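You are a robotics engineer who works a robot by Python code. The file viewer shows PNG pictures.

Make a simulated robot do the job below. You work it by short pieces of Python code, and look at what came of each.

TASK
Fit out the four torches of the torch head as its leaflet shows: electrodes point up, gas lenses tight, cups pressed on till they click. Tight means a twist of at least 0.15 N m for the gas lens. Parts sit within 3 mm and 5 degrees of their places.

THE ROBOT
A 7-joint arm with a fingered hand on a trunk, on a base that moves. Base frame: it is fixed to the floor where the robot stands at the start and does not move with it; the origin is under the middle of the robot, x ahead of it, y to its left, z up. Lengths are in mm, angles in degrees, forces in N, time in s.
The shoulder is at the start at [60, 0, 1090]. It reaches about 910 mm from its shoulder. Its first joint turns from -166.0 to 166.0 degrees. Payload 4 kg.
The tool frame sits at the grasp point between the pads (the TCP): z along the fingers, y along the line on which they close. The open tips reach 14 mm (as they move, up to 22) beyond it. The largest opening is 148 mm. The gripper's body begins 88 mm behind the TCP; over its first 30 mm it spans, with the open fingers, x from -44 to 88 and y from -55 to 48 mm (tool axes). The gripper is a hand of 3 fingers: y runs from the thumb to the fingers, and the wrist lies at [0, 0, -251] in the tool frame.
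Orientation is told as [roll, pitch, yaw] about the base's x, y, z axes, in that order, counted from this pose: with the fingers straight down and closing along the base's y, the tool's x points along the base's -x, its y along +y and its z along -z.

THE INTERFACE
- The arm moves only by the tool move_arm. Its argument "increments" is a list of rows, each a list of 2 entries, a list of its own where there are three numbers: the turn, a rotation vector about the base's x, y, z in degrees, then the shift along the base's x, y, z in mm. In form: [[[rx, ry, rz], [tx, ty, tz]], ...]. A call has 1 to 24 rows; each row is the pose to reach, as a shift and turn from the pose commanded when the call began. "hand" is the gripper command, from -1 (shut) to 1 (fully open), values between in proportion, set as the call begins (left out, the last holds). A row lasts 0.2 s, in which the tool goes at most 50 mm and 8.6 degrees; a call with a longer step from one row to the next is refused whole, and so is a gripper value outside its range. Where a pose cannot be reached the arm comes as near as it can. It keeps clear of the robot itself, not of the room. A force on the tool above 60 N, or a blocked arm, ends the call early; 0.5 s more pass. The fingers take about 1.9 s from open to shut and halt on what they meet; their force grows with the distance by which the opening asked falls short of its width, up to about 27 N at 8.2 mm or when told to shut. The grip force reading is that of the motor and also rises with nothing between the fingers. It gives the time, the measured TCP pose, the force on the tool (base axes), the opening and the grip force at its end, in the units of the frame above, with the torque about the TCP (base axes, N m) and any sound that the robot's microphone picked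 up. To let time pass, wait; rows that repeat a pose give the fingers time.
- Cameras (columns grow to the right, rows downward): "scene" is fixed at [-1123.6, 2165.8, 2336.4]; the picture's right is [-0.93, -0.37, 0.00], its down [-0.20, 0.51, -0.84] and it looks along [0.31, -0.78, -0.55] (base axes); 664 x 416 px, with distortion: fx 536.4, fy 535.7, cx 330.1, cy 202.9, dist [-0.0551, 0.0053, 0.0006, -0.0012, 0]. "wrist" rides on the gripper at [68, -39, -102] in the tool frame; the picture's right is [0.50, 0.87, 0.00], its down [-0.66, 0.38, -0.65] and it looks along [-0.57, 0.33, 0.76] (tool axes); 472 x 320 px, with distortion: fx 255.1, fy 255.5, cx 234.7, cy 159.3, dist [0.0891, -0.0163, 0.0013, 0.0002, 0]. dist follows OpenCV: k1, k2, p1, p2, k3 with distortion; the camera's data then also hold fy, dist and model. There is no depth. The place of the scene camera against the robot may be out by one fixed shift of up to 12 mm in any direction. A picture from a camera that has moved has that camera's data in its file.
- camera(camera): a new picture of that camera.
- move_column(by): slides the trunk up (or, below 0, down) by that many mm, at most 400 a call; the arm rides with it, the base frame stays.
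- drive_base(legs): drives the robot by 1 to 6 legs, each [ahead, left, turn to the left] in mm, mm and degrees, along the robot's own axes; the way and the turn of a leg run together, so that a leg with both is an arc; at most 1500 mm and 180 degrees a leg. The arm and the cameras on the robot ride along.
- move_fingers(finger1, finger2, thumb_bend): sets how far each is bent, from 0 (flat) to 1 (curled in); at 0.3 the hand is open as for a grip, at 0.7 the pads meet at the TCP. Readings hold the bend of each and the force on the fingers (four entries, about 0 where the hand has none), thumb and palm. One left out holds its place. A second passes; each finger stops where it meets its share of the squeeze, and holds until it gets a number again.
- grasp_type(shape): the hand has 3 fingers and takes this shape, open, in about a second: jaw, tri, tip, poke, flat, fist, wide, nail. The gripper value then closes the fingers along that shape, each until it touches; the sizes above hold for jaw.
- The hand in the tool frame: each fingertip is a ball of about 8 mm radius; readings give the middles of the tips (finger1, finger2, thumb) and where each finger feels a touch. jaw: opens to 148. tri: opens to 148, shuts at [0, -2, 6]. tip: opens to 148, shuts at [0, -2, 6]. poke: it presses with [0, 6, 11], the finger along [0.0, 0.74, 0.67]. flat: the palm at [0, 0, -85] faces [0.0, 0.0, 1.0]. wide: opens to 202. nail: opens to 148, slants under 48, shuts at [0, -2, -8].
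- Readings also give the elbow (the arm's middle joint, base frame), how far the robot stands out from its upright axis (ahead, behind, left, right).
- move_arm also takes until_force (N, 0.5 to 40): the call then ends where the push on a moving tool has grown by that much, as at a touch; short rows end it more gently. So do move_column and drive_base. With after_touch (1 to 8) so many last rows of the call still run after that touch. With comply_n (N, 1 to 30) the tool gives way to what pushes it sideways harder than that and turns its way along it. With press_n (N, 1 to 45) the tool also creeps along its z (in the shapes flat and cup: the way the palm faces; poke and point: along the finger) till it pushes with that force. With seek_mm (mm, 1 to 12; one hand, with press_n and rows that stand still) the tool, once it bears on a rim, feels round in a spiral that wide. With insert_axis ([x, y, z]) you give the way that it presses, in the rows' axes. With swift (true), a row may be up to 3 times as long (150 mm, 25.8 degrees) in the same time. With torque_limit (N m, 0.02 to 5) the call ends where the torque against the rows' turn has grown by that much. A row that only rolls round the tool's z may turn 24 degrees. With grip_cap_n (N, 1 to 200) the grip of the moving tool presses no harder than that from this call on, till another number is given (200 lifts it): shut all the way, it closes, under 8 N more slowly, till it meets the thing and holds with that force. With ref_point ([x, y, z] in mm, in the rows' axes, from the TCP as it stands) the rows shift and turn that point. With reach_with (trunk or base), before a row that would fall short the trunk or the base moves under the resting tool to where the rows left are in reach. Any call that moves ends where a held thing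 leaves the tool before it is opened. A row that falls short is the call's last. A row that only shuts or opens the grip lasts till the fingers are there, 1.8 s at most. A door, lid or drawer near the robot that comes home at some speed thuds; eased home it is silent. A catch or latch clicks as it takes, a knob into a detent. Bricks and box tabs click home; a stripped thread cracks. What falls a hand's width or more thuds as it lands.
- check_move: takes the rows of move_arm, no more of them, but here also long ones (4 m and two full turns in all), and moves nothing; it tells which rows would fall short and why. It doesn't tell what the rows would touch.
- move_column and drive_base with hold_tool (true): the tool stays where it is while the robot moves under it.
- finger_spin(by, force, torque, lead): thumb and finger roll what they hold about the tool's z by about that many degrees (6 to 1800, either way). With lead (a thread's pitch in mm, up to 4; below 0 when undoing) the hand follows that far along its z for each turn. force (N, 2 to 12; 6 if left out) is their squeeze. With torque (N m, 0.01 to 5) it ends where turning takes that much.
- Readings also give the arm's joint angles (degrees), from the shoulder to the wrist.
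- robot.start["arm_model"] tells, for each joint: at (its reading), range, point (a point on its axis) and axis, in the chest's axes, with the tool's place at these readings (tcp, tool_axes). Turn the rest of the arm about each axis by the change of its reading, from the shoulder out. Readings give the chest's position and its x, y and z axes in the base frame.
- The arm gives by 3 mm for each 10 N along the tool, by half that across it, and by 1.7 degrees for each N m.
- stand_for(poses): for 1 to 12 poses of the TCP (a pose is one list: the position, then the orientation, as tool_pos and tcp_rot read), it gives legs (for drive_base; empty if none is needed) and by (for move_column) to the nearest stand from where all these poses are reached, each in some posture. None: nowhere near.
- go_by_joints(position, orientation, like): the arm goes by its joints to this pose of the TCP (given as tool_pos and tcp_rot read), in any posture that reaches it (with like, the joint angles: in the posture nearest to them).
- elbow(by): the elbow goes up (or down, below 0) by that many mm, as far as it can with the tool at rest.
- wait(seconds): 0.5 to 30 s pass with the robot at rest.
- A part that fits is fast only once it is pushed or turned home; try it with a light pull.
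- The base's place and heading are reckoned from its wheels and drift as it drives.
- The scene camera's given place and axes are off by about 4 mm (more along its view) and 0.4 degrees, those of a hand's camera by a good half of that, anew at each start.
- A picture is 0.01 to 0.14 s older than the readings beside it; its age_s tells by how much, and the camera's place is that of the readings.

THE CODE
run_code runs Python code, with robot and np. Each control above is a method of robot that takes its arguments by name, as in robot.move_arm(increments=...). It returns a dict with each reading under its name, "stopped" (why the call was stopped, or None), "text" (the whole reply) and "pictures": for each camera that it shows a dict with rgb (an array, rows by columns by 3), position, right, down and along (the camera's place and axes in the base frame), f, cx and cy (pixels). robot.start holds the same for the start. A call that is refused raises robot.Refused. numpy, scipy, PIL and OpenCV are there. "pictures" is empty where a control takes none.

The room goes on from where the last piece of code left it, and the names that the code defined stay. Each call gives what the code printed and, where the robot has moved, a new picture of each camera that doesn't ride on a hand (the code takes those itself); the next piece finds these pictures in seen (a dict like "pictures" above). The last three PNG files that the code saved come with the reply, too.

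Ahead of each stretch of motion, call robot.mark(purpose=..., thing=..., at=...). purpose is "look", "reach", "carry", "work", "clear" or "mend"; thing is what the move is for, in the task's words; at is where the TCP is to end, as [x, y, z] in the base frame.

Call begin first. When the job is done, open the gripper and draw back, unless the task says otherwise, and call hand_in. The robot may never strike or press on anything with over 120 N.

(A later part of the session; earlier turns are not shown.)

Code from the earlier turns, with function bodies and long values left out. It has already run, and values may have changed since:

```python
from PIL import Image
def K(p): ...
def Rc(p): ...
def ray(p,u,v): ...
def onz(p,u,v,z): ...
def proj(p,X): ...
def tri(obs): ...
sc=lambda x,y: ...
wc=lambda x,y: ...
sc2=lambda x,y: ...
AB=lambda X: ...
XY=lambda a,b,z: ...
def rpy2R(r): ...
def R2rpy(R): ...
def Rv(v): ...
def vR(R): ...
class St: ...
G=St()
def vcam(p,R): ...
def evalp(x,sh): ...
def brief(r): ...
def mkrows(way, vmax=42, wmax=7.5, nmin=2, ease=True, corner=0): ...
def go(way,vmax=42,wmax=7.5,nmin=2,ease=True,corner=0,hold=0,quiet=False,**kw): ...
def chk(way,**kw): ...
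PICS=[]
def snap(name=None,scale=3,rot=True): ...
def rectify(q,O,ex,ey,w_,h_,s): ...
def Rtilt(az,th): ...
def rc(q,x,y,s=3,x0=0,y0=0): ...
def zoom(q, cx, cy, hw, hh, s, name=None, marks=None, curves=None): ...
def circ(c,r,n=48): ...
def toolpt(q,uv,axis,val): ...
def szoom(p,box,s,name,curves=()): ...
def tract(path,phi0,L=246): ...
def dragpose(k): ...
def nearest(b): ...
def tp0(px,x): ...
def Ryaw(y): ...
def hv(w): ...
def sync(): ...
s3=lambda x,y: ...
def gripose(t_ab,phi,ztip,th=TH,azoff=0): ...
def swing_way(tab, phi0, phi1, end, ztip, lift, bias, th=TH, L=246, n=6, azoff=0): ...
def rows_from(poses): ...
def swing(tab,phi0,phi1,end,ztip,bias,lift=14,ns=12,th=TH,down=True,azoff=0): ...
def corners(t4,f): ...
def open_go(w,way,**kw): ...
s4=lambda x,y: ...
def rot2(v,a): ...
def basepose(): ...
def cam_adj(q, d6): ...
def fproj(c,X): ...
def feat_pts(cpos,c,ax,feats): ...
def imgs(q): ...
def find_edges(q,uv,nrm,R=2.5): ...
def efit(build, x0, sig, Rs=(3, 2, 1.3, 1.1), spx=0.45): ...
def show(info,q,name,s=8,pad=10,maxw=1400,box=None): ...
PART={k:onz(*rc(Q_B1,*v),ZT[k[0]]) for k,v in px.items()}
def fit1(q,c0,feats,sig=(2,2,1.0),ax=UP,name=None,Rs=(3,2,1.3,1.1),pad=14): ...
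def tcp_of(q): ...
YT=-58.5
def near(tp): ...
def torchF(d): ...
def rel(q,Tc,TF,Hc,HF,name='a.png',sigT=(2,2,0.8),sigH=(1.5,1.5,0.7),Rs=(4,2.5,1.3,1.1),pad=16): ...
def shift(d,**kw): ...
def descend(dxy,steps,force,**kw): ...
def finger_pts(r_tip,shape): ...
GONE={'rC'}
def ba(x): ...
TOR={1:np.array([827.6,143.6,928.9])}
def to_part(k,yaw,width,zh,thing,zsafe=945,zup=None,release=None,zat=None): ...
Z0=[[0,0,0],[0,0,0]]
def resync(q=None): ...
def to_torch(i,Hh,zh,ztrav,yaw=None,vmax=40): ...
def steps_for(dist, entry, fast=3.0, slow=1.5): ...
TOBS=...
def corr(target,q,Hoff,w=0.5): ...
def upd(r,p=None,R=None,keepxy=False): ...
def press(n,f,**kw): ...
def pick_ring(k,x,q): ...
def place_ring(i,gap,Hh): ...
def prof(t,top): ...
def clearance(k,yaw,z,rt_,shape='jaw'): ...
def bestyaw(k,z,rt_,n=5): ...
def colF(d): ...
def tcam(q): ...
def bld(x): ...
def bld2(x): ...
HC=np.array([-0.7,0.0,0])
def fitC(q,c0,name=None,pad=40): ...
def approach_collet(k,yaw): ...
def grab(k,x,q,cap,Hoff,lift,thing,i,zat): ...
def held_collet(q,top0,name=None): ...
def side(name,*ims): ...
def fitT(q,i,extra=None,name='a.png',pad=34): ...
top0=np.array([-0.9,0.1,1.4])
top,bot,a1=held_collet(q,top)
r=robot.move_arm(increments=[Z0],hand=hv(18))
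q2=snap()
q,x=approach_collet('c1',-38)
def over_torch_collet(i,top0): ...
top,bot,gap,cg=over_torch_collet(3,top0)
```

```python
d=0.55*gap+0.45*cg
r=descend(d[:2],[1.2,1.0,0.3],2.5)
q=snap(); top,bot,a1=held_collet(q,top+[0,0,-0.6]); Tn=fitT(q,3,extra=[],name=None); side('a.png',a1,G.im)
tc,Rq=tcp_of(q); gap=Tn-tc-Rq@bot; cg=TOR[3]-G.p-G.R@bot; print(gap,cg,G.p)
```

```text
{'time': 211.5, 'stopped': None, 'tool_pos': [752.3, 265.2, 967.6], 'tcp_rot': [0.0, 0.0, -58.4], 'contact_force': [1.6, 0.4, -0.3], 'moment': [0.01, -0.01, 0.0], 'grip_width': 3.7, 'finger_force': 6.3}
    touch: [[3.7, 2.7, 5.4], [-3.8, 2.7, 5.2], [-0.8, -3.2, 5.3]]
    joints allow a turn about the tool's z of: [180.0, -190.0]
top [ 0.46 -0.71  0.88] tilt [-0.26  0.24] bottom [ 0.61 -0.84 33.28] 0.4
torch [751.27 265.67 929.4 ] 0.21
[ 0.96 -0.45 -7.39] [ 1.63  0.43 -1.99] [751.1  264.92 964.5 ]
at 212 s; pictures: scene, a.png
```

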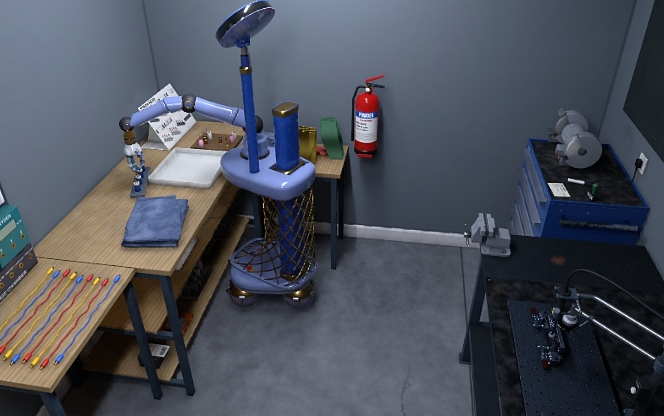

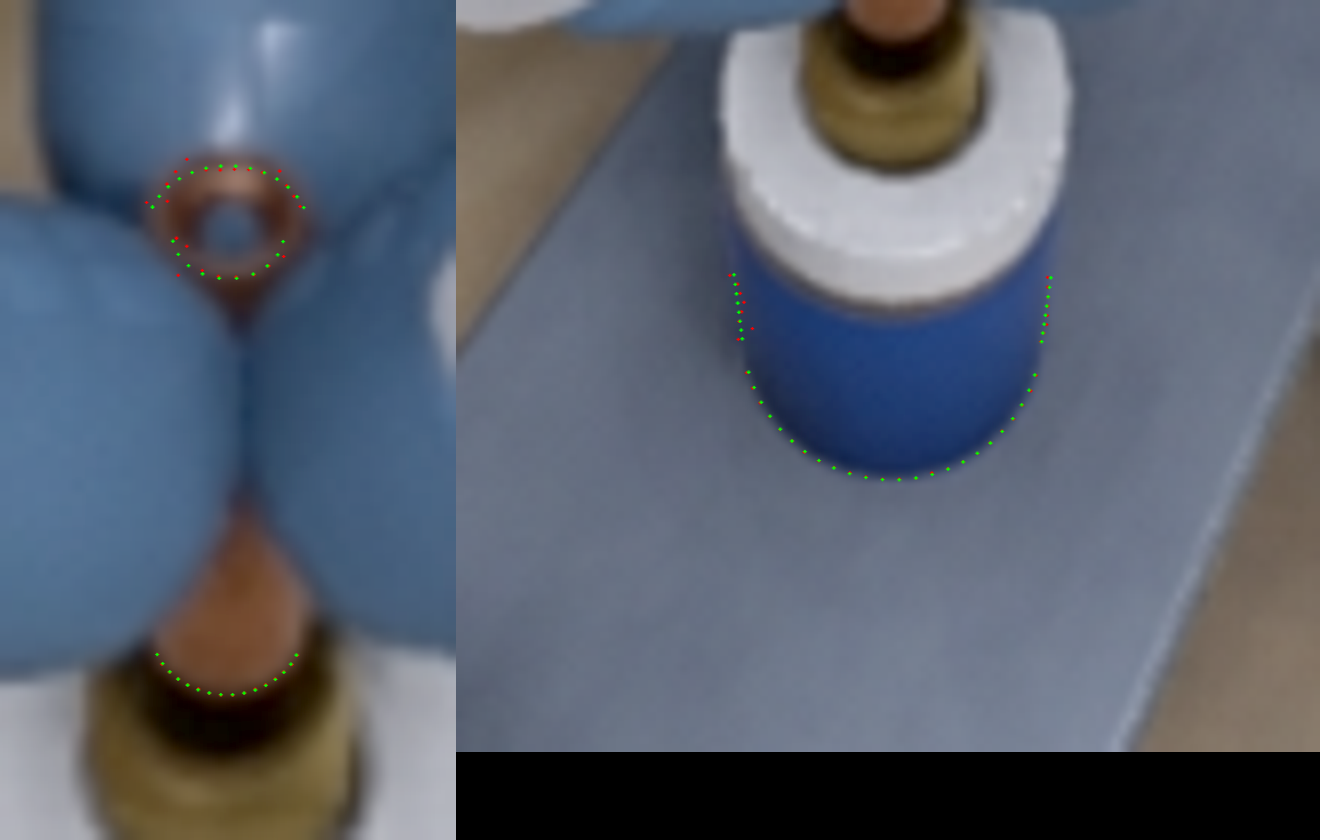

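```python
r=descend([0.5,0.1],steps_for(20.8,3.5),2.5)
q=snap(); top,bot,a1=held_collet(q,top); Tn=fitT(q,3,extra=[],name=None); side('a.png',a1,G.im); print(G.p,tcp_of(q)[0])
```

```text
{'time': 213.8, 'stopped': None, 'tool_pos': [751.7, 266.0, 946.5], 'tcp_rot': [0.0, 0.0, -58.4], 'contact_force': [-0.7, 0.2, 0.3], 'moment': [-0.01, -0.02, 0.03], 'grip_width': 4.1, 'finger_force': 6.4}
    touch: [[2.9, 2.6, 6.3], [-3.6, 2.5, 5.1], [0.0, -3.3, 5.9]]
    joints allow a turn about the tool's z of: [180.0, -190.0]
top [ 0.63 -0.4   0.86] tilt [0.57 2.64] bottom [ 0.31 -1.9  33.22] 0.59
torch [750.26 264.36 929.33] 0.23
[751.6  265.02 943.7 ] [750.28 264.68 947.6 ]
at 214 s; pictures: scene, a.png
```

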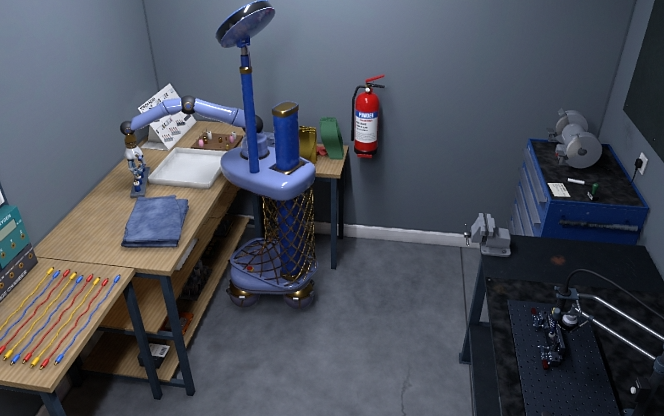

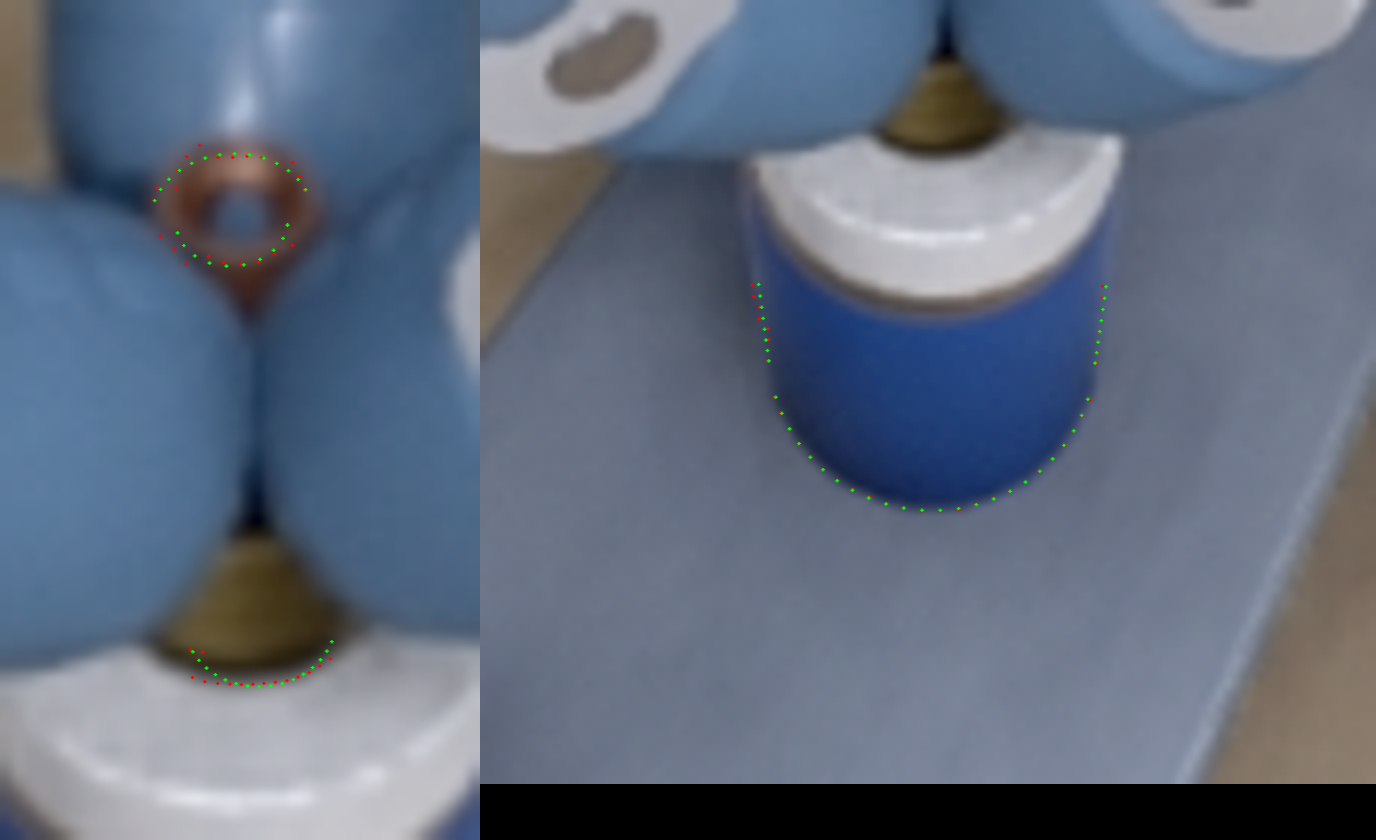

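```python
robot.mark(purpose='clear',thing='collet',at=[751,265,944])
r=robot.move_arm(increments=[Z0],hand=hv(17)); upd(r,G.p,G.R); brief(r)
q2=snap(); zoom(q2,236,140,50,50,8,'b.png')
for z in (890,892,914): bestyaw('c2',z,(16,10))
k='c2'
q=to_part(k,-132,17,915,'collet',zup=972,zat=890); resync(q)
c0=PART[k].copy(); c0[2]=889.8
x,a1=fitC(q,c0); Image.fromarray(a1).save('a.png'); Image.fromarray(q['rgb']).rotate(180).resize((1416,960),Image.BICUBIC).save('w.png'); print(x,tcp_of(q)[0],G.p)
```

```text
{'time': 215.0, 'stopped': None, 'tool_pos': [752.4, 264.6, 946.0], 'tcp_rot': [0.0, 0.0, -58.4], 'contact_force': [-0.1, -0.1, -1.1], 'moment': [0.01, 0.0, 0.02], 'grip_width': 17.2, 'finger_force': 0.0}
    mean force: [-0.22, -0.07, -0.02]
    joints allow a turn about the tool's z of: [180.0, -190.0]
c2 [(4.0, -132, 'p2'), (3.3, -135, 'w2'), (2.9, -129, 'p2'), (1.6, -126, 'p2'), (1.5, -138, 'w2')]
c2 [(4.6, -132, 'p2'), (4.0, -135, 'w2'), (3.6, -129, 'p2'), (2.5, -126, 'p2'), (2.3, -138, 'w2')]
c2 [(12.6, -135, 'w2'), (12.3, -132, 'l3'), (11.8, -138, 'w2'), (11.7, -129, 'l3'), (11.1, -126, 'l3')]
{'time': 219.2, 'stopped': None, 'tool_pos': [592.3, -364.2, 915.6], 'tcp_rot': [0.2, 0.0, -131.9], 'contact_force': [-0.3, -0.4, -0.2], 'moment': [-0.01, -0.01, 0.0], 'grip_width': 17.2, 'finger_force': 0.0}
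    joints allow a turn about the tool's z of: [220.0, -220.0]
part [ 592.93 -362.53  889.47] 0.52 in tool [ 1.89  0.1  25.92]
[ 592.93 -362.53  889.47] [ 591.51 -363.85  915.39] [ 592.22 -364.36  915.2 ]
at 219 s; pictures: scene, b.png, a.png, w.png
```

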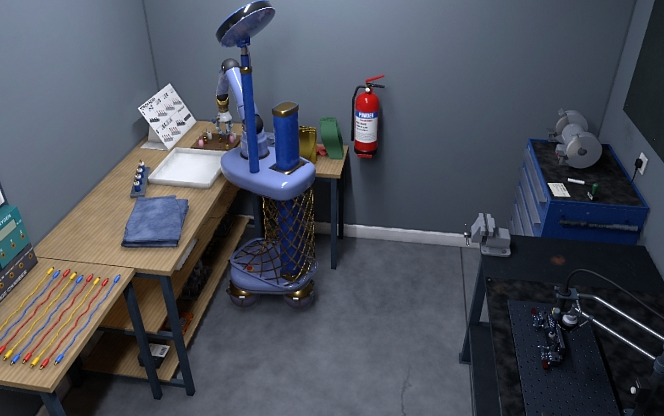

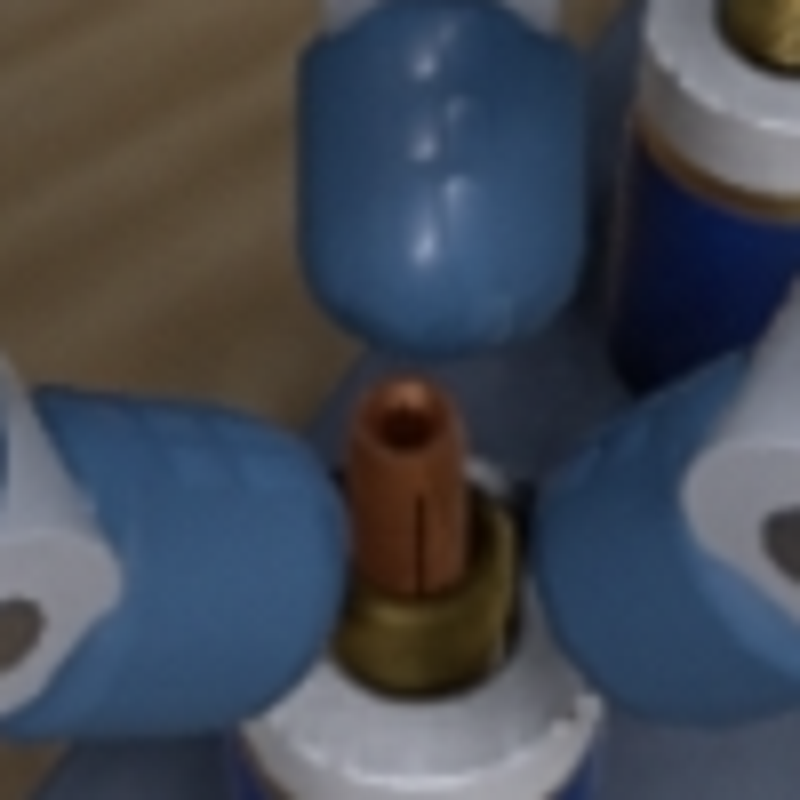

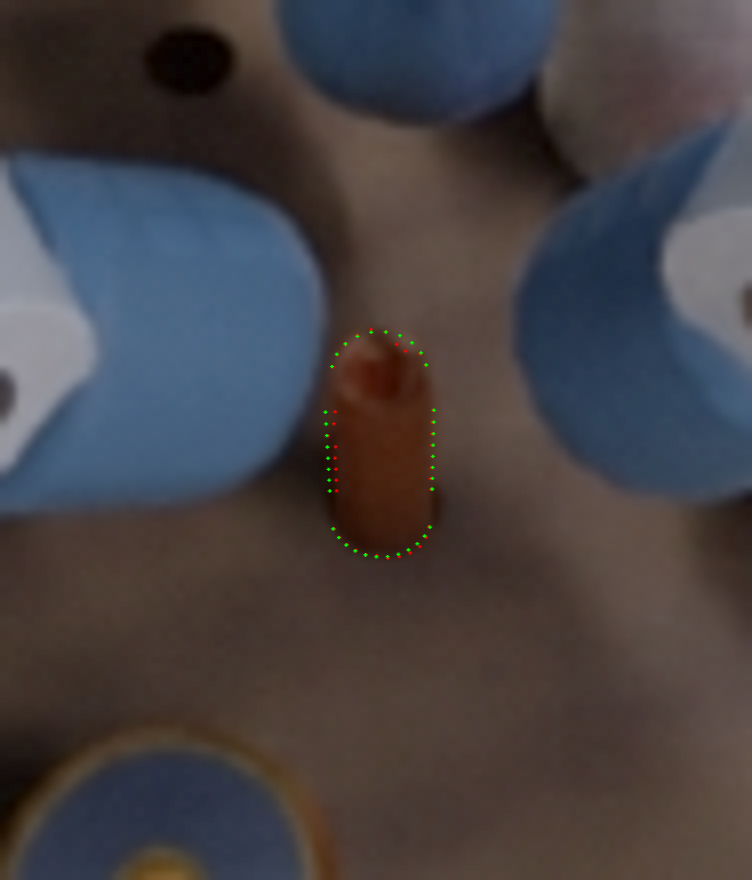

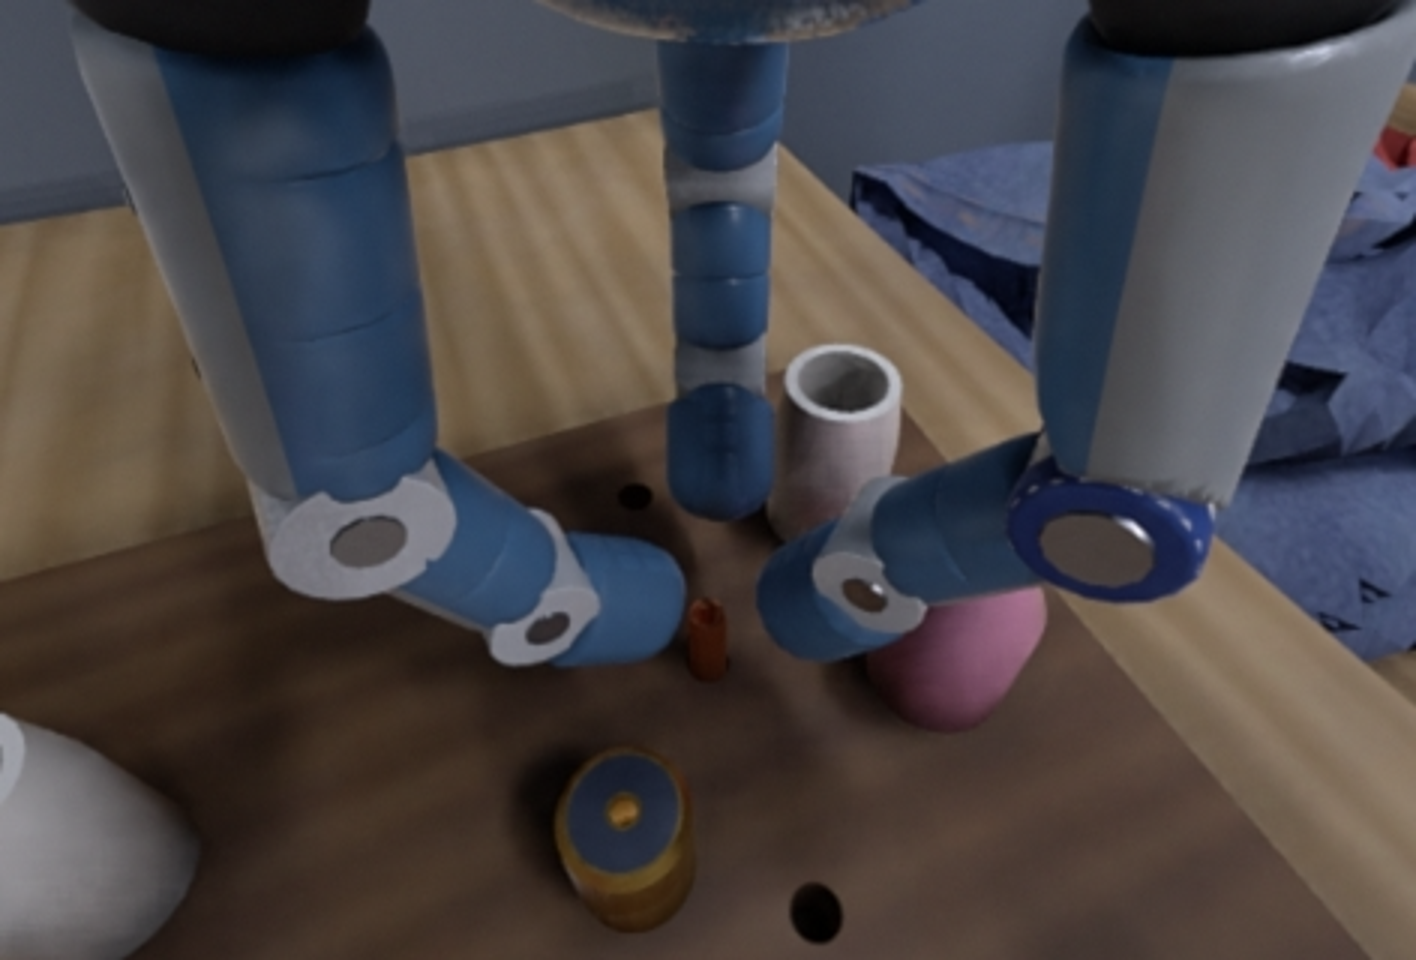

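```python
d=corr(x,q,HC,0.65); d[2]+=1.0; print(d)
r=go([(G.p+[d[0],d[1],d[2]+14],G.R),(G.p+d,G.R)],vmax=5,until_force=2)
q=snap(); x,a2=fitC(q,x); Image.fromarray(a2).save('a.png'); Image.fromarray(q['rgb']).rotate(180).resize((944,640),Image.BICUBIC).save('w.png'); print(x,tcp_of(q)[0],G.p)
```

```text
[  1.64   2.02 -24.85]
{'time': 221.1, 'stopped': None, 'tool_pos': [594.0, -364.4, 892.8], 'tcp_rot': [0.2, 0.0, -131.9], 'contact_force': [0.3, 1.1, 0.4], 'moment': [-0.02, 0.0, 0.01], 'grip_width': 17.2, 'finger_force': 0.2}
    joints allow a turn about the tool's z of: [220.0, -220.0]
part [ 592.29 -362.68  889.29] 0.39 in tool [-0.53 -0.39  3.01]
[ 592.29 -362.68  889.29] [ 592.92 -362.54  892.3 ] [ 593.86 -362.33  890.35]
at 221 s; pictures: scene, a.png, w.png
```

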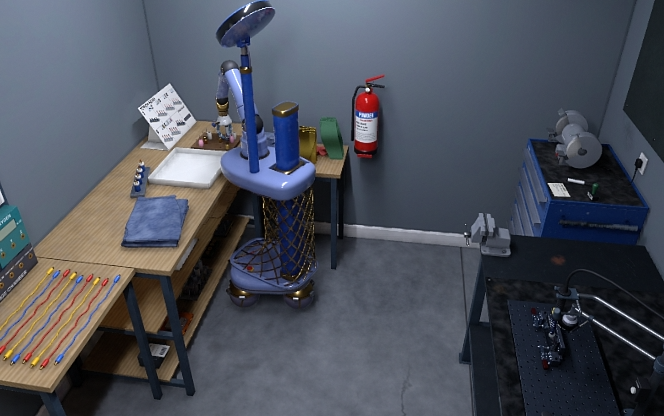

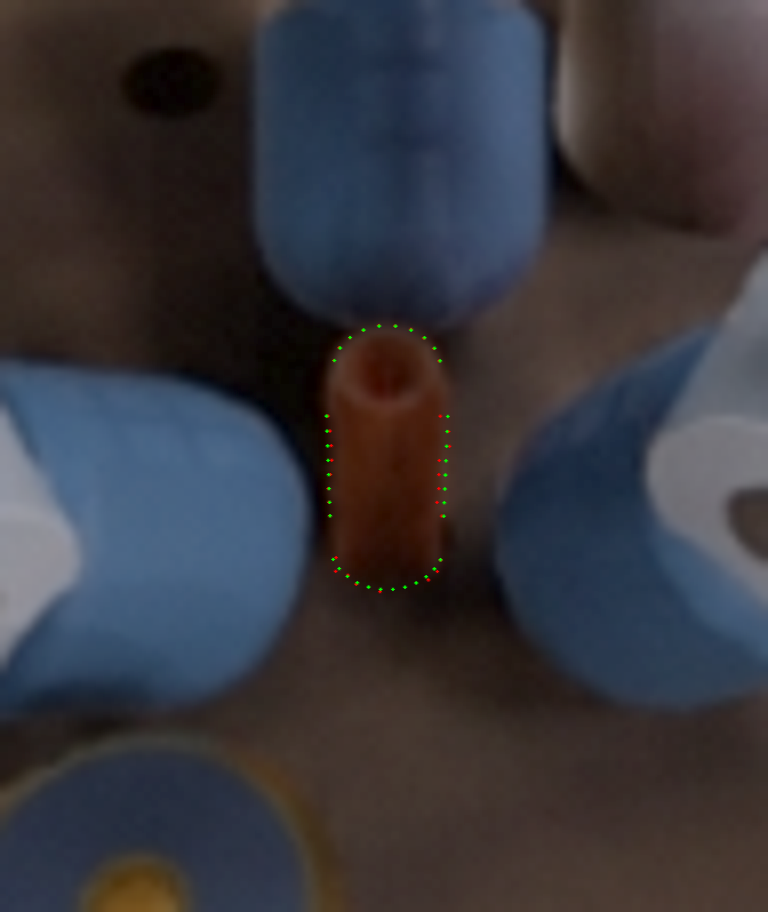

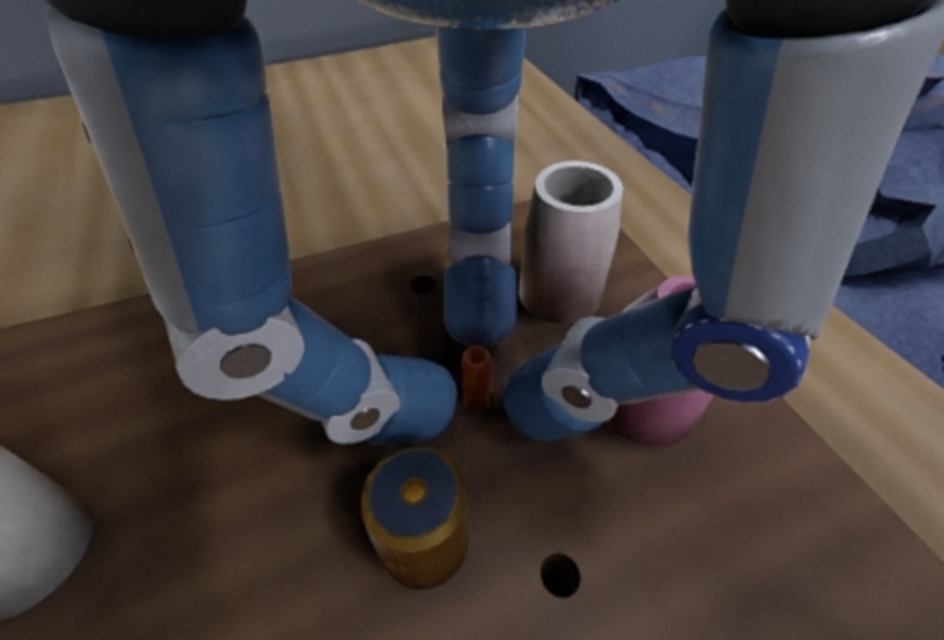

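```python
def grab(k,x,q,cap,Hoff,lift,thing,i,zat,dz=0,vl=7):
    tc,Rq=tcp_of(q); d=(x-tc-Rq@Hoff)*[0.7,0.7,0]
    if np.linalg.norm(d)<0.4: d*=0
    d[2]=dz
    rows=([[[0,0,0],d.round(2).tolist()]]*3 if d.any() else [Z0]*2)
    r=robot.move_arm(increments=rows,hand=-1,grip_cap_n=cap); upd(r,G.p+d,G.R)
    if r['finger_force']<0.6*cap: r=robot.wait(seconds=0.5); upd(r,G.p,G.R)
    brief(r); print(r['finger forces'],r['fingertips']); GONE.add(k)
    robot.mark(purpose='carry',thing=thing,at=[round(TOR[i][0]),round(TOR[i][1]),zat])
    r=go([(G.p+[0,0,lift],G.R)],vmax=vl,quiet=True); print(r['contact_force'],r['grip_width'],r['finger forces'],r['stopped'])
    return r
r=grab('c2',x,q,5,HC,16,'collet',4,944,dz=-0.8)
if r['finger_force']>2.5 and r['grip_width']>1.5:
    top,bot,gap,cg=over_torch_collet(4,top0)
    q=PICS[-1]; Image.fromarray(q['rgb']).rotate(180).resize((944,640),Image.BICUBIC).save('w.png')
```

```text
{'time': 222.4, 'stopped': None, 'tool_pos': [593.9, -361.6, 890.1], 'tcp_rot': [0.2, 0.0, -131.8], 'contact_force': [-0.2, -0.7, 0.7], 'moment': [0.02, 0.02, 0.02], 'grip_width': 4.6, 'finger_force': 5.4}
    mean force: [-0.56, -0.5, -0.08]
    touch: [[3.3, 3.0, 4.7], [-4.0, 1.4, 6.0], [0.0, -2.3, 4.6]]
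    joints allow a turn about the tool's z of: [220.0, -220.0]
[4.0, 4.8, 0.0, 0.1, 3.9, 0.0] [[8.7, 5.8, 5.1], [-8.8, 5.0, 6.3], [0.2, -9.2, 5.9]]
[0.0, -1.1, 0.4] 4.5 [3.8, 4.4, 0.1, 0.1, 4.0, 0.0] None
{'time': 228.4, 'stopped': None, 'tool_pos': [714.7, 324.4, 967.8], 'tcp_rot': [-0.2, -0.1, -58.8], 'contact_force': [0.5, -0.4, -0.4], 'moment': [0.01, -0.01, 0.02], 'grip_width': 3.9, 'finger_force': 4.8}
    touch: [[3.1, 2.9, 5.6], [-2.7, 3.0, 6.9], [0.3, -2.1, 5.3]]
    joints allow a turn about the tool's z of: [170.0, -200.0]
[4.4, 4.5, 0.0, 0.0, 3.2, 0.0]
top [0.12 0.74 1.4 ] tilt [-2.02  2.87] bottom [ 1.26 -0.88 33.74] 0.32
torch [711.61 327.16 929.05] 0.22
gap [ 1.6   0.89 -5.07] cmd gap [ 0.74 -1.25 -4.15]
at 228 s; pictures: scene, a.png, w.png
```

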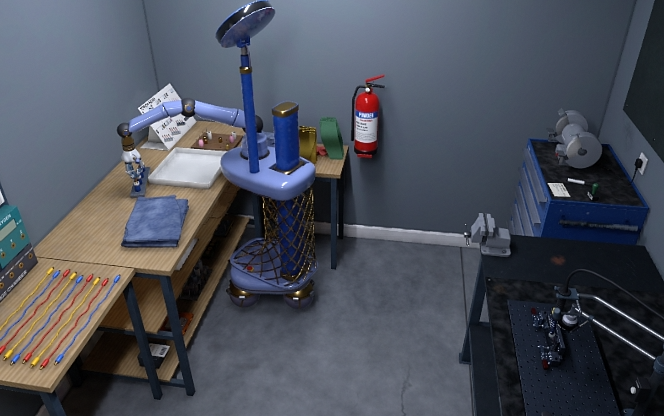

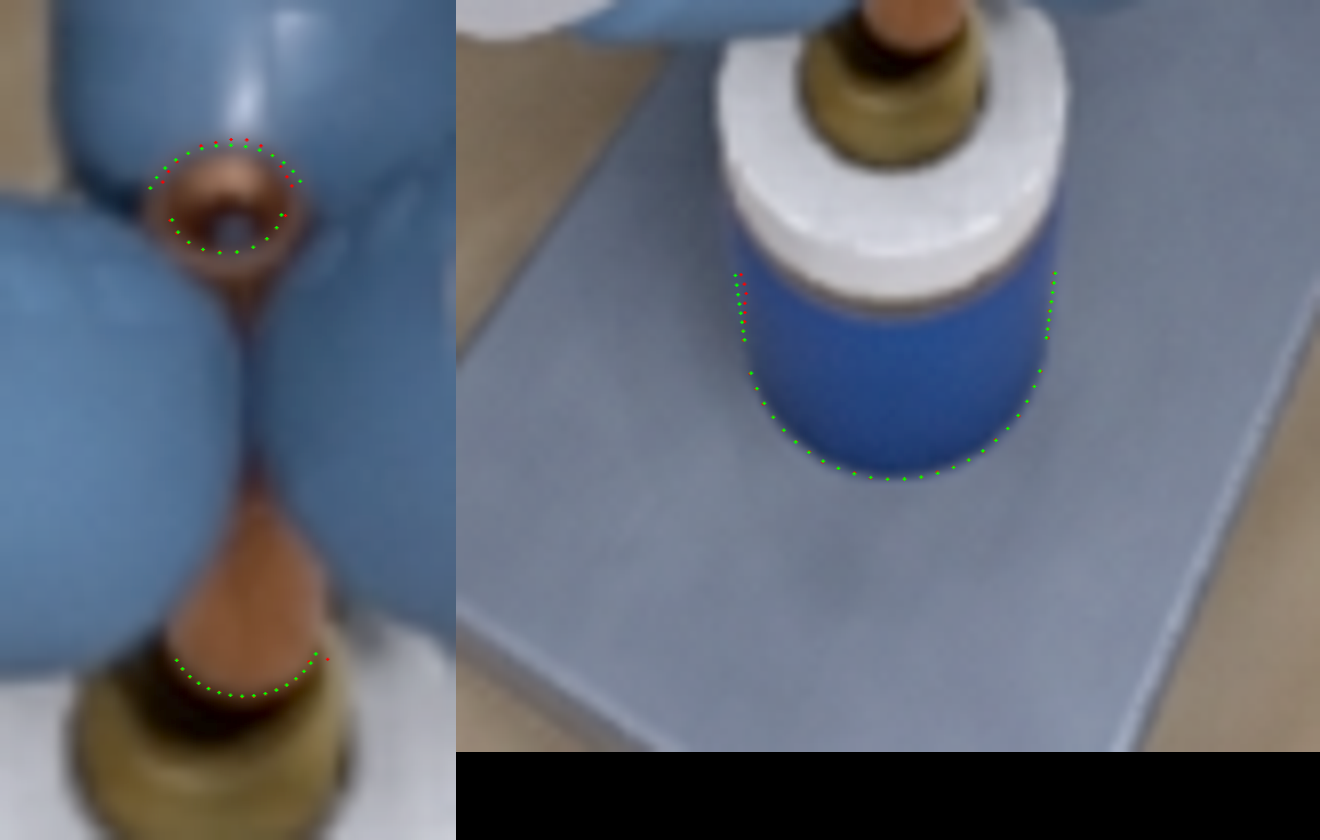

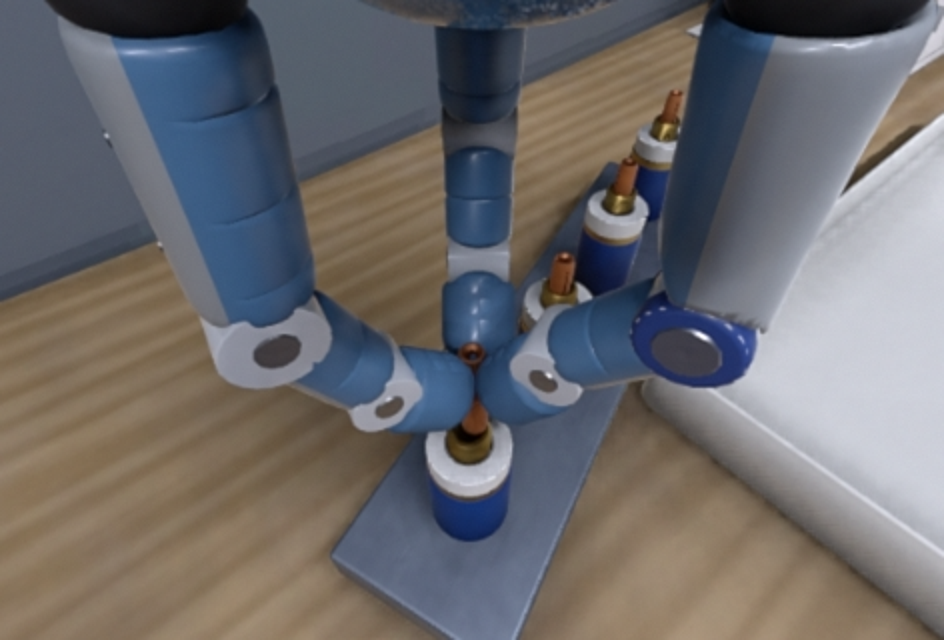

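```python
q4=PICS[-1]
cur=[]
for i in (1,2,3):
    cur+=[circ(TOR[i],7),circ(TOR[i]+[0,0,14],3.4),np.array([TOR[i]+[0,0,-57],TOR[i]+[0,0,14]])]
u=proj(q4,TOR[2]+[0,0,0])[0]
zoom(q4,u[0],u[1],50,60,9,'b.png',curves=cur); zoom(q4,u[0],u[1],50,60,9,'c.png')
d=0.6*gap+0.4*cg; print(d)
r=descend(d[:2],steps_for(23,4),2.5)
q=snap(); top,bot,a1=held_collet(q,top); Tn=fitT(q,4,extra=[],name=None); side('a.png',a1,G.im); print(G.p,tcp_of(q)[0])
```

```text
[ 1.26  0.03 -4.7 ]
{'time': 231.0, 'stopped': "stopped in row 10: the force on the tool changed by as much as was asked; the commanded pose now lies on the row's line, as far along as the tool got", 'tool_pos': [715.5, 327.9, 949.9], 'tcp_rot': [-0.1, -0.1, -58.8], 'contact_force': [-2.1, 0.1, 0.2], 'moment': [-0.01, -0.03, -0.04], 'grip_width': 5.1, 'finger_force': 5.0}
    touch: [[3.8, 2.7, 6.3], [-3.9, 2.2, 5.5], [-0.1, -3.4, 5.5]]
    joints allow a turn about the tool's z of: [170.0, -200.0]
    stopped in row 10: the force on the tool changed by as much as was asked; the commanded pose now lies on the row's line, as far along as the tool got
top [0.27 0.39 1.41] tilt [-4.25  0.45] bottom [ 2.66  0.13 33.72] 0.54
torch [713.69 326.75 929.24] 0.14
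[715.04 328.04 949.9 ] [715.81 328.05 950.23]
at 231 s; pictures: scene, b.png, c.png, a.png
```

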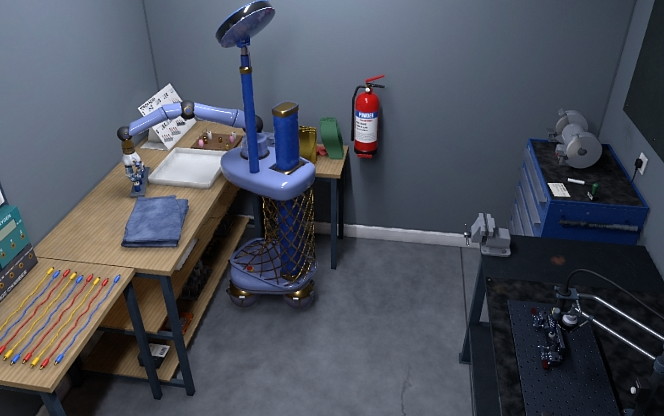

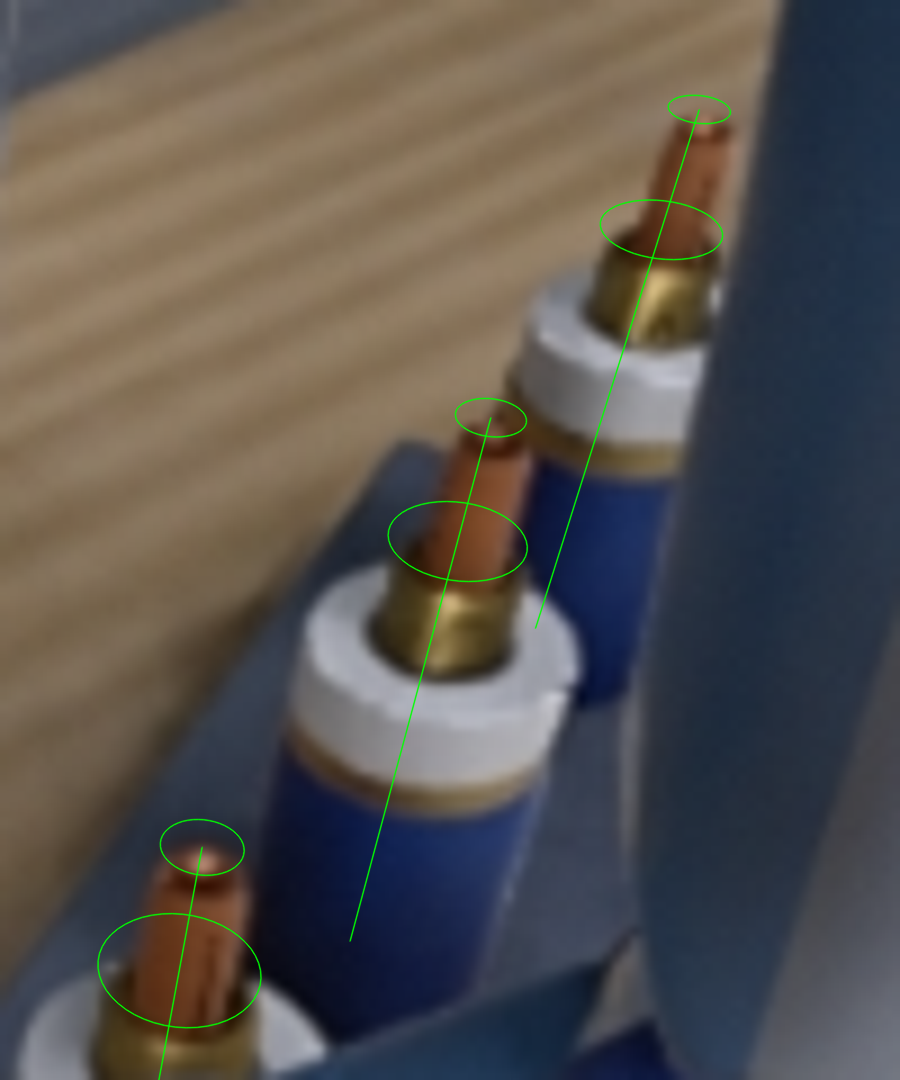

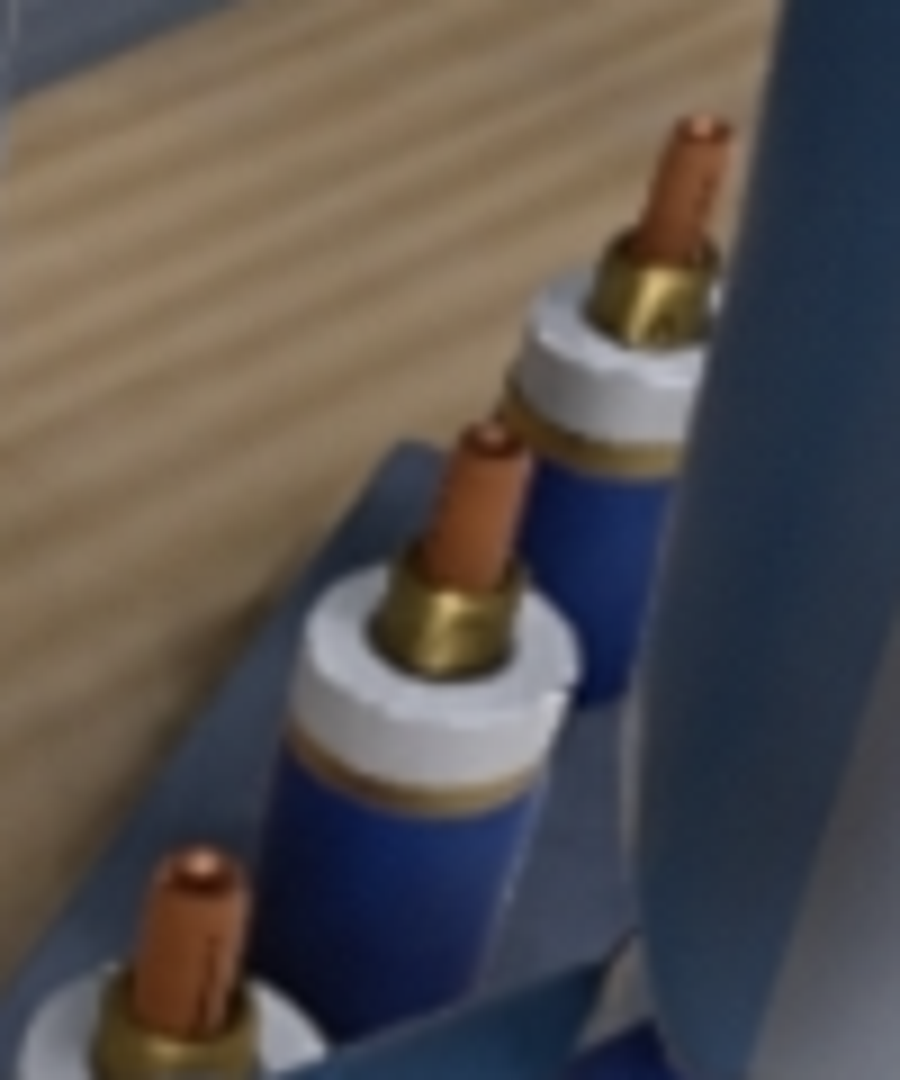

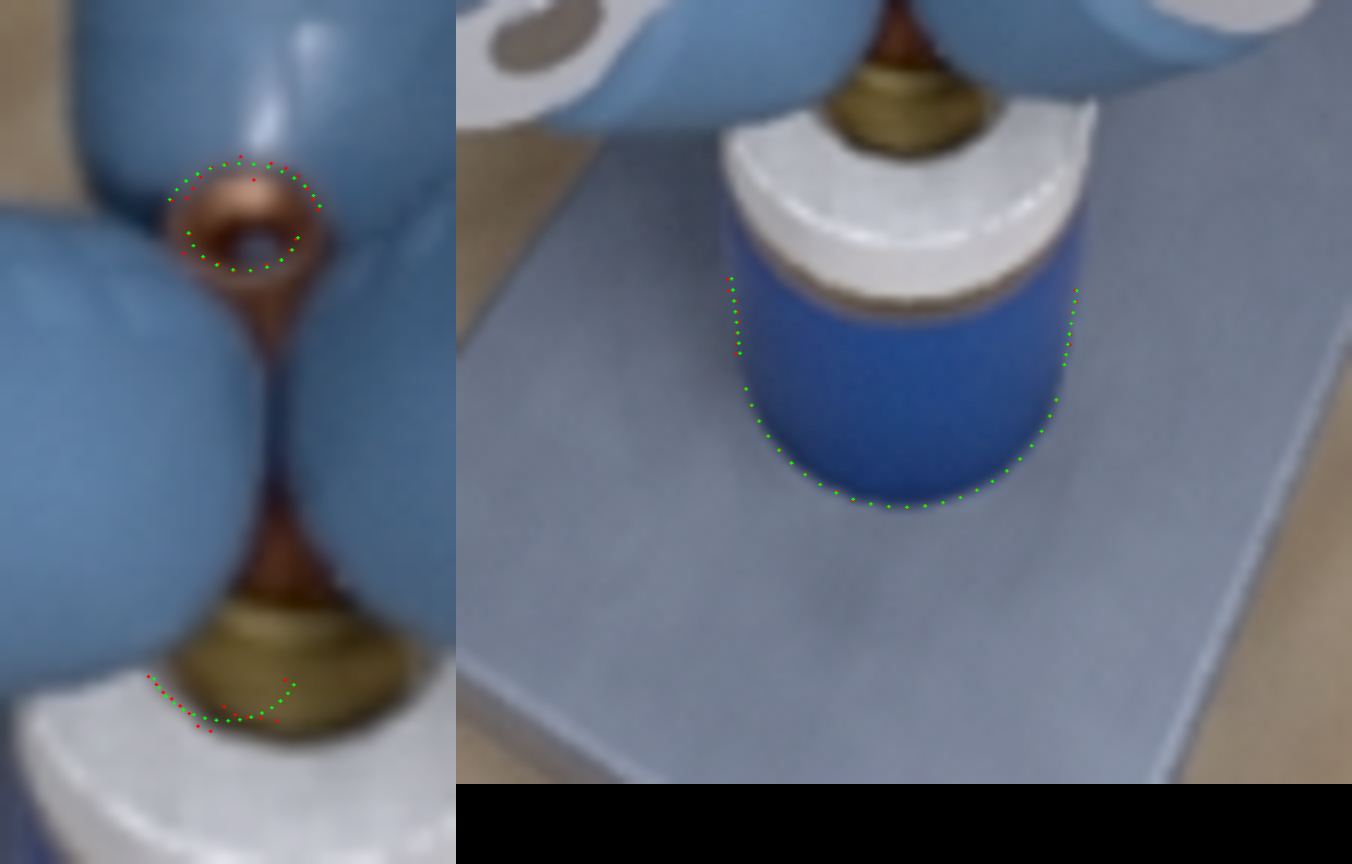

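```python
r=descend([-1.3,-0.8],[0.5,1.5,1.5,1.5,0.8],3)
robot.mark(purpose='clear',thing='collet',at=[714,327,944])
if not r['stopped']:
    r=robot.move_arm(increments=[Z0],hand=hv(16)); upd(r,G.p,G.R); brief(r)
q2=snap(); zoom(q2,236,140,50,50,8,'b.png'); Tn=fitT(q2,4,extra=[],name=None)
for k in ('e1','e2','e3','e4'):
    print(PART[k]); bestyaw(k,914,(16,9))
```

```text
{'time': 232.4, 'stopped': None, 'tool_pos': [715.9, 327.3, 943.6], 'tcp_rot': [-0.1, -0.1, -58.8], 'contact_force': [-1.3, 0.8, 1.2], 'moment': [0.01, 0.03, -0.01], 'grip_width': 5.1, 'finger_force': 5.1}
    touch: [[3.7, 2.8, 6.4], [-3.1, 2.4, 5.3], [1.1, -3.4, 4.3]]
    joints allow a turn about the tool's z of: [170.0, -200.0]
{'time': 233.6, 'stopped': None, 'tool_pos': [716.1, 327.3, 943.3], 'tcp_rot': [-0.1, -0.1, -58.8], 'contact_force': [-0.7, 0.1, -0.5], 'moment': [-0.02, 0.01, 0.04], 'grip_width': 16.1, 'finger_force': 0.1}
    mean force: [-0.39, 0.51, 0.57]
    joints allow a turn about the tool's z of: [170.0, -200.0]
torch [711.88 326.41 929.08] 0.19
[ 748.74 -388.1   913.54]
e1 [(23.9, -93, 'w1'), (23.3, -90, 'e2'), (22.9, -96, 'w1'), (22.2, -87, 'e2'), (21.9, -99, 'w1')]
[ 740.67 -339.55  913.54]
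e2 [(9.8, -24, 'l1'), (9.8, -144, 'l1'), (9.7, -21, 'l1'), (9.7, -141, 'l1'), (9.6, -132, 'l1')]
[ 731.03 -289.58  913.54]
e3 [(7.1, -108, 'l1'), (6.6, -105, 'l1'), (6.5, -111, 'l1'), (6.0, -102, 'l1'), (5.9, -114, 'l1')]
[ 722.96 -240.73  913.54]
e4 [(6.4, -30, 'p1'), (6.4, -33, 'p1'), (6.4, -150, 'p1'), (5.7, -36, 'p1'), (5.6, -27, 'p1')]
at 234 s; pictures: scene, b.png
```

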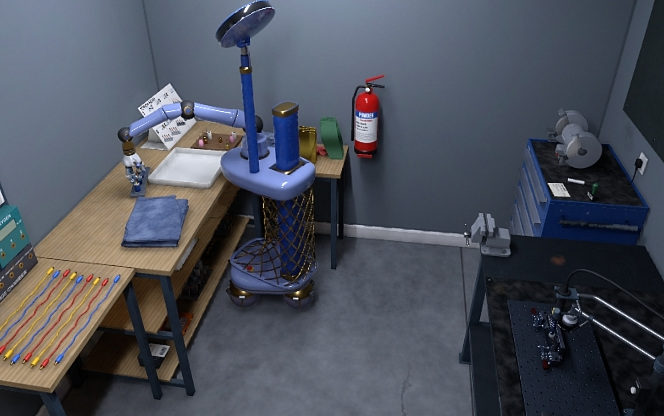

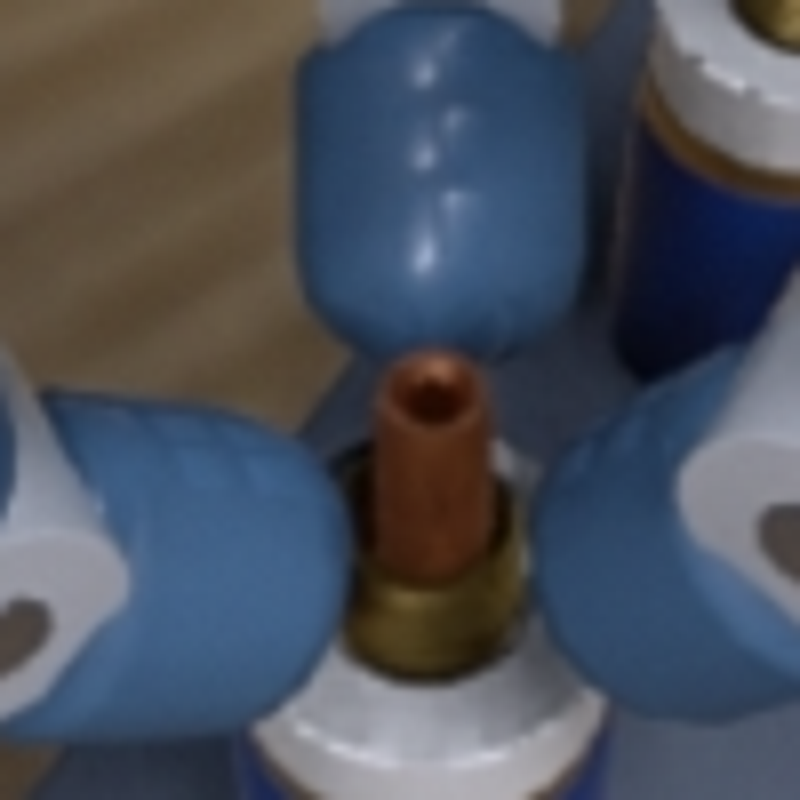

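```python
for k in ('e1','e2','e3','e4'):
    bestyaw(k,909,(14,9),3)
for i in (1,4):
    rows=mkrows([(np.r_[TOR[i][:2],1012],Ryaw(YT))])
    print(robot.check_move(increments=rows)['text'][:300])
q=to_part('e1',-90,13,936,'electrode',zsafe=955,zup=972,zat=909); resync(q)
u=proj(q,PART['e1']+[0,0,-20])[0]
zoom(q,u[0],u[1],45,55,10,'a.png'); zoom(q,u[0],u[1],45,55,10,'b.png',marks=[PART['e1'],np.r_[PART['e1'][:2],869.5]])
Image.fromarray(q['rgb']).rotate(180).resize((1416,960),Image.BICUBIC).save('w.png')
```

```text
e1 [(22.9, -93, 'w1'), (22.7, -90, 'e2'), (21.7, -96, 'w1')]
e2 [(8.8, -27, 'w1'), (8.8, -147, 'w1'), (8.7, -24, 'l1')]
e3 [(4.5, -108, 'l1'), (4.0, -105, 'l1'), (3.8, -111, 'l1')]
e4 [(4.7, -30, 'p1'), (4.7, -33, 'p1'), (4.7, -150, 'p1')]
every row is in reach
fingertips at the last pose, as now bent (base frame): [[828.0, 159.0, 1006.0], [842.0, 136.0, 1006.0], [815.0, 135.0, 1007.0]]
every row is in reach
fingertips at the last pose, as now bent (base frame): [[713.0, 343.0, 1006.0], [727.0, 320.0, 1006.0], [700.0, 319.0, 1007.0]]
{'time': 237.9, 'stopped': None, 'tool_pos': [749.3, -389.0, 934.6], 'tcp_rot': [-0.2, -0.2, -90.1], 'contact_force': [0.1, 0.8, 0.0], 'moment': [0.0, 0.01, -0.01], 'grip_width': 12.4, 'finger_force': 0.0}
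    joints allow a turn about the tool's z of: [220.0, -160.0]
at 238 s; pictures: scene, a.png, b.png, w.png
```

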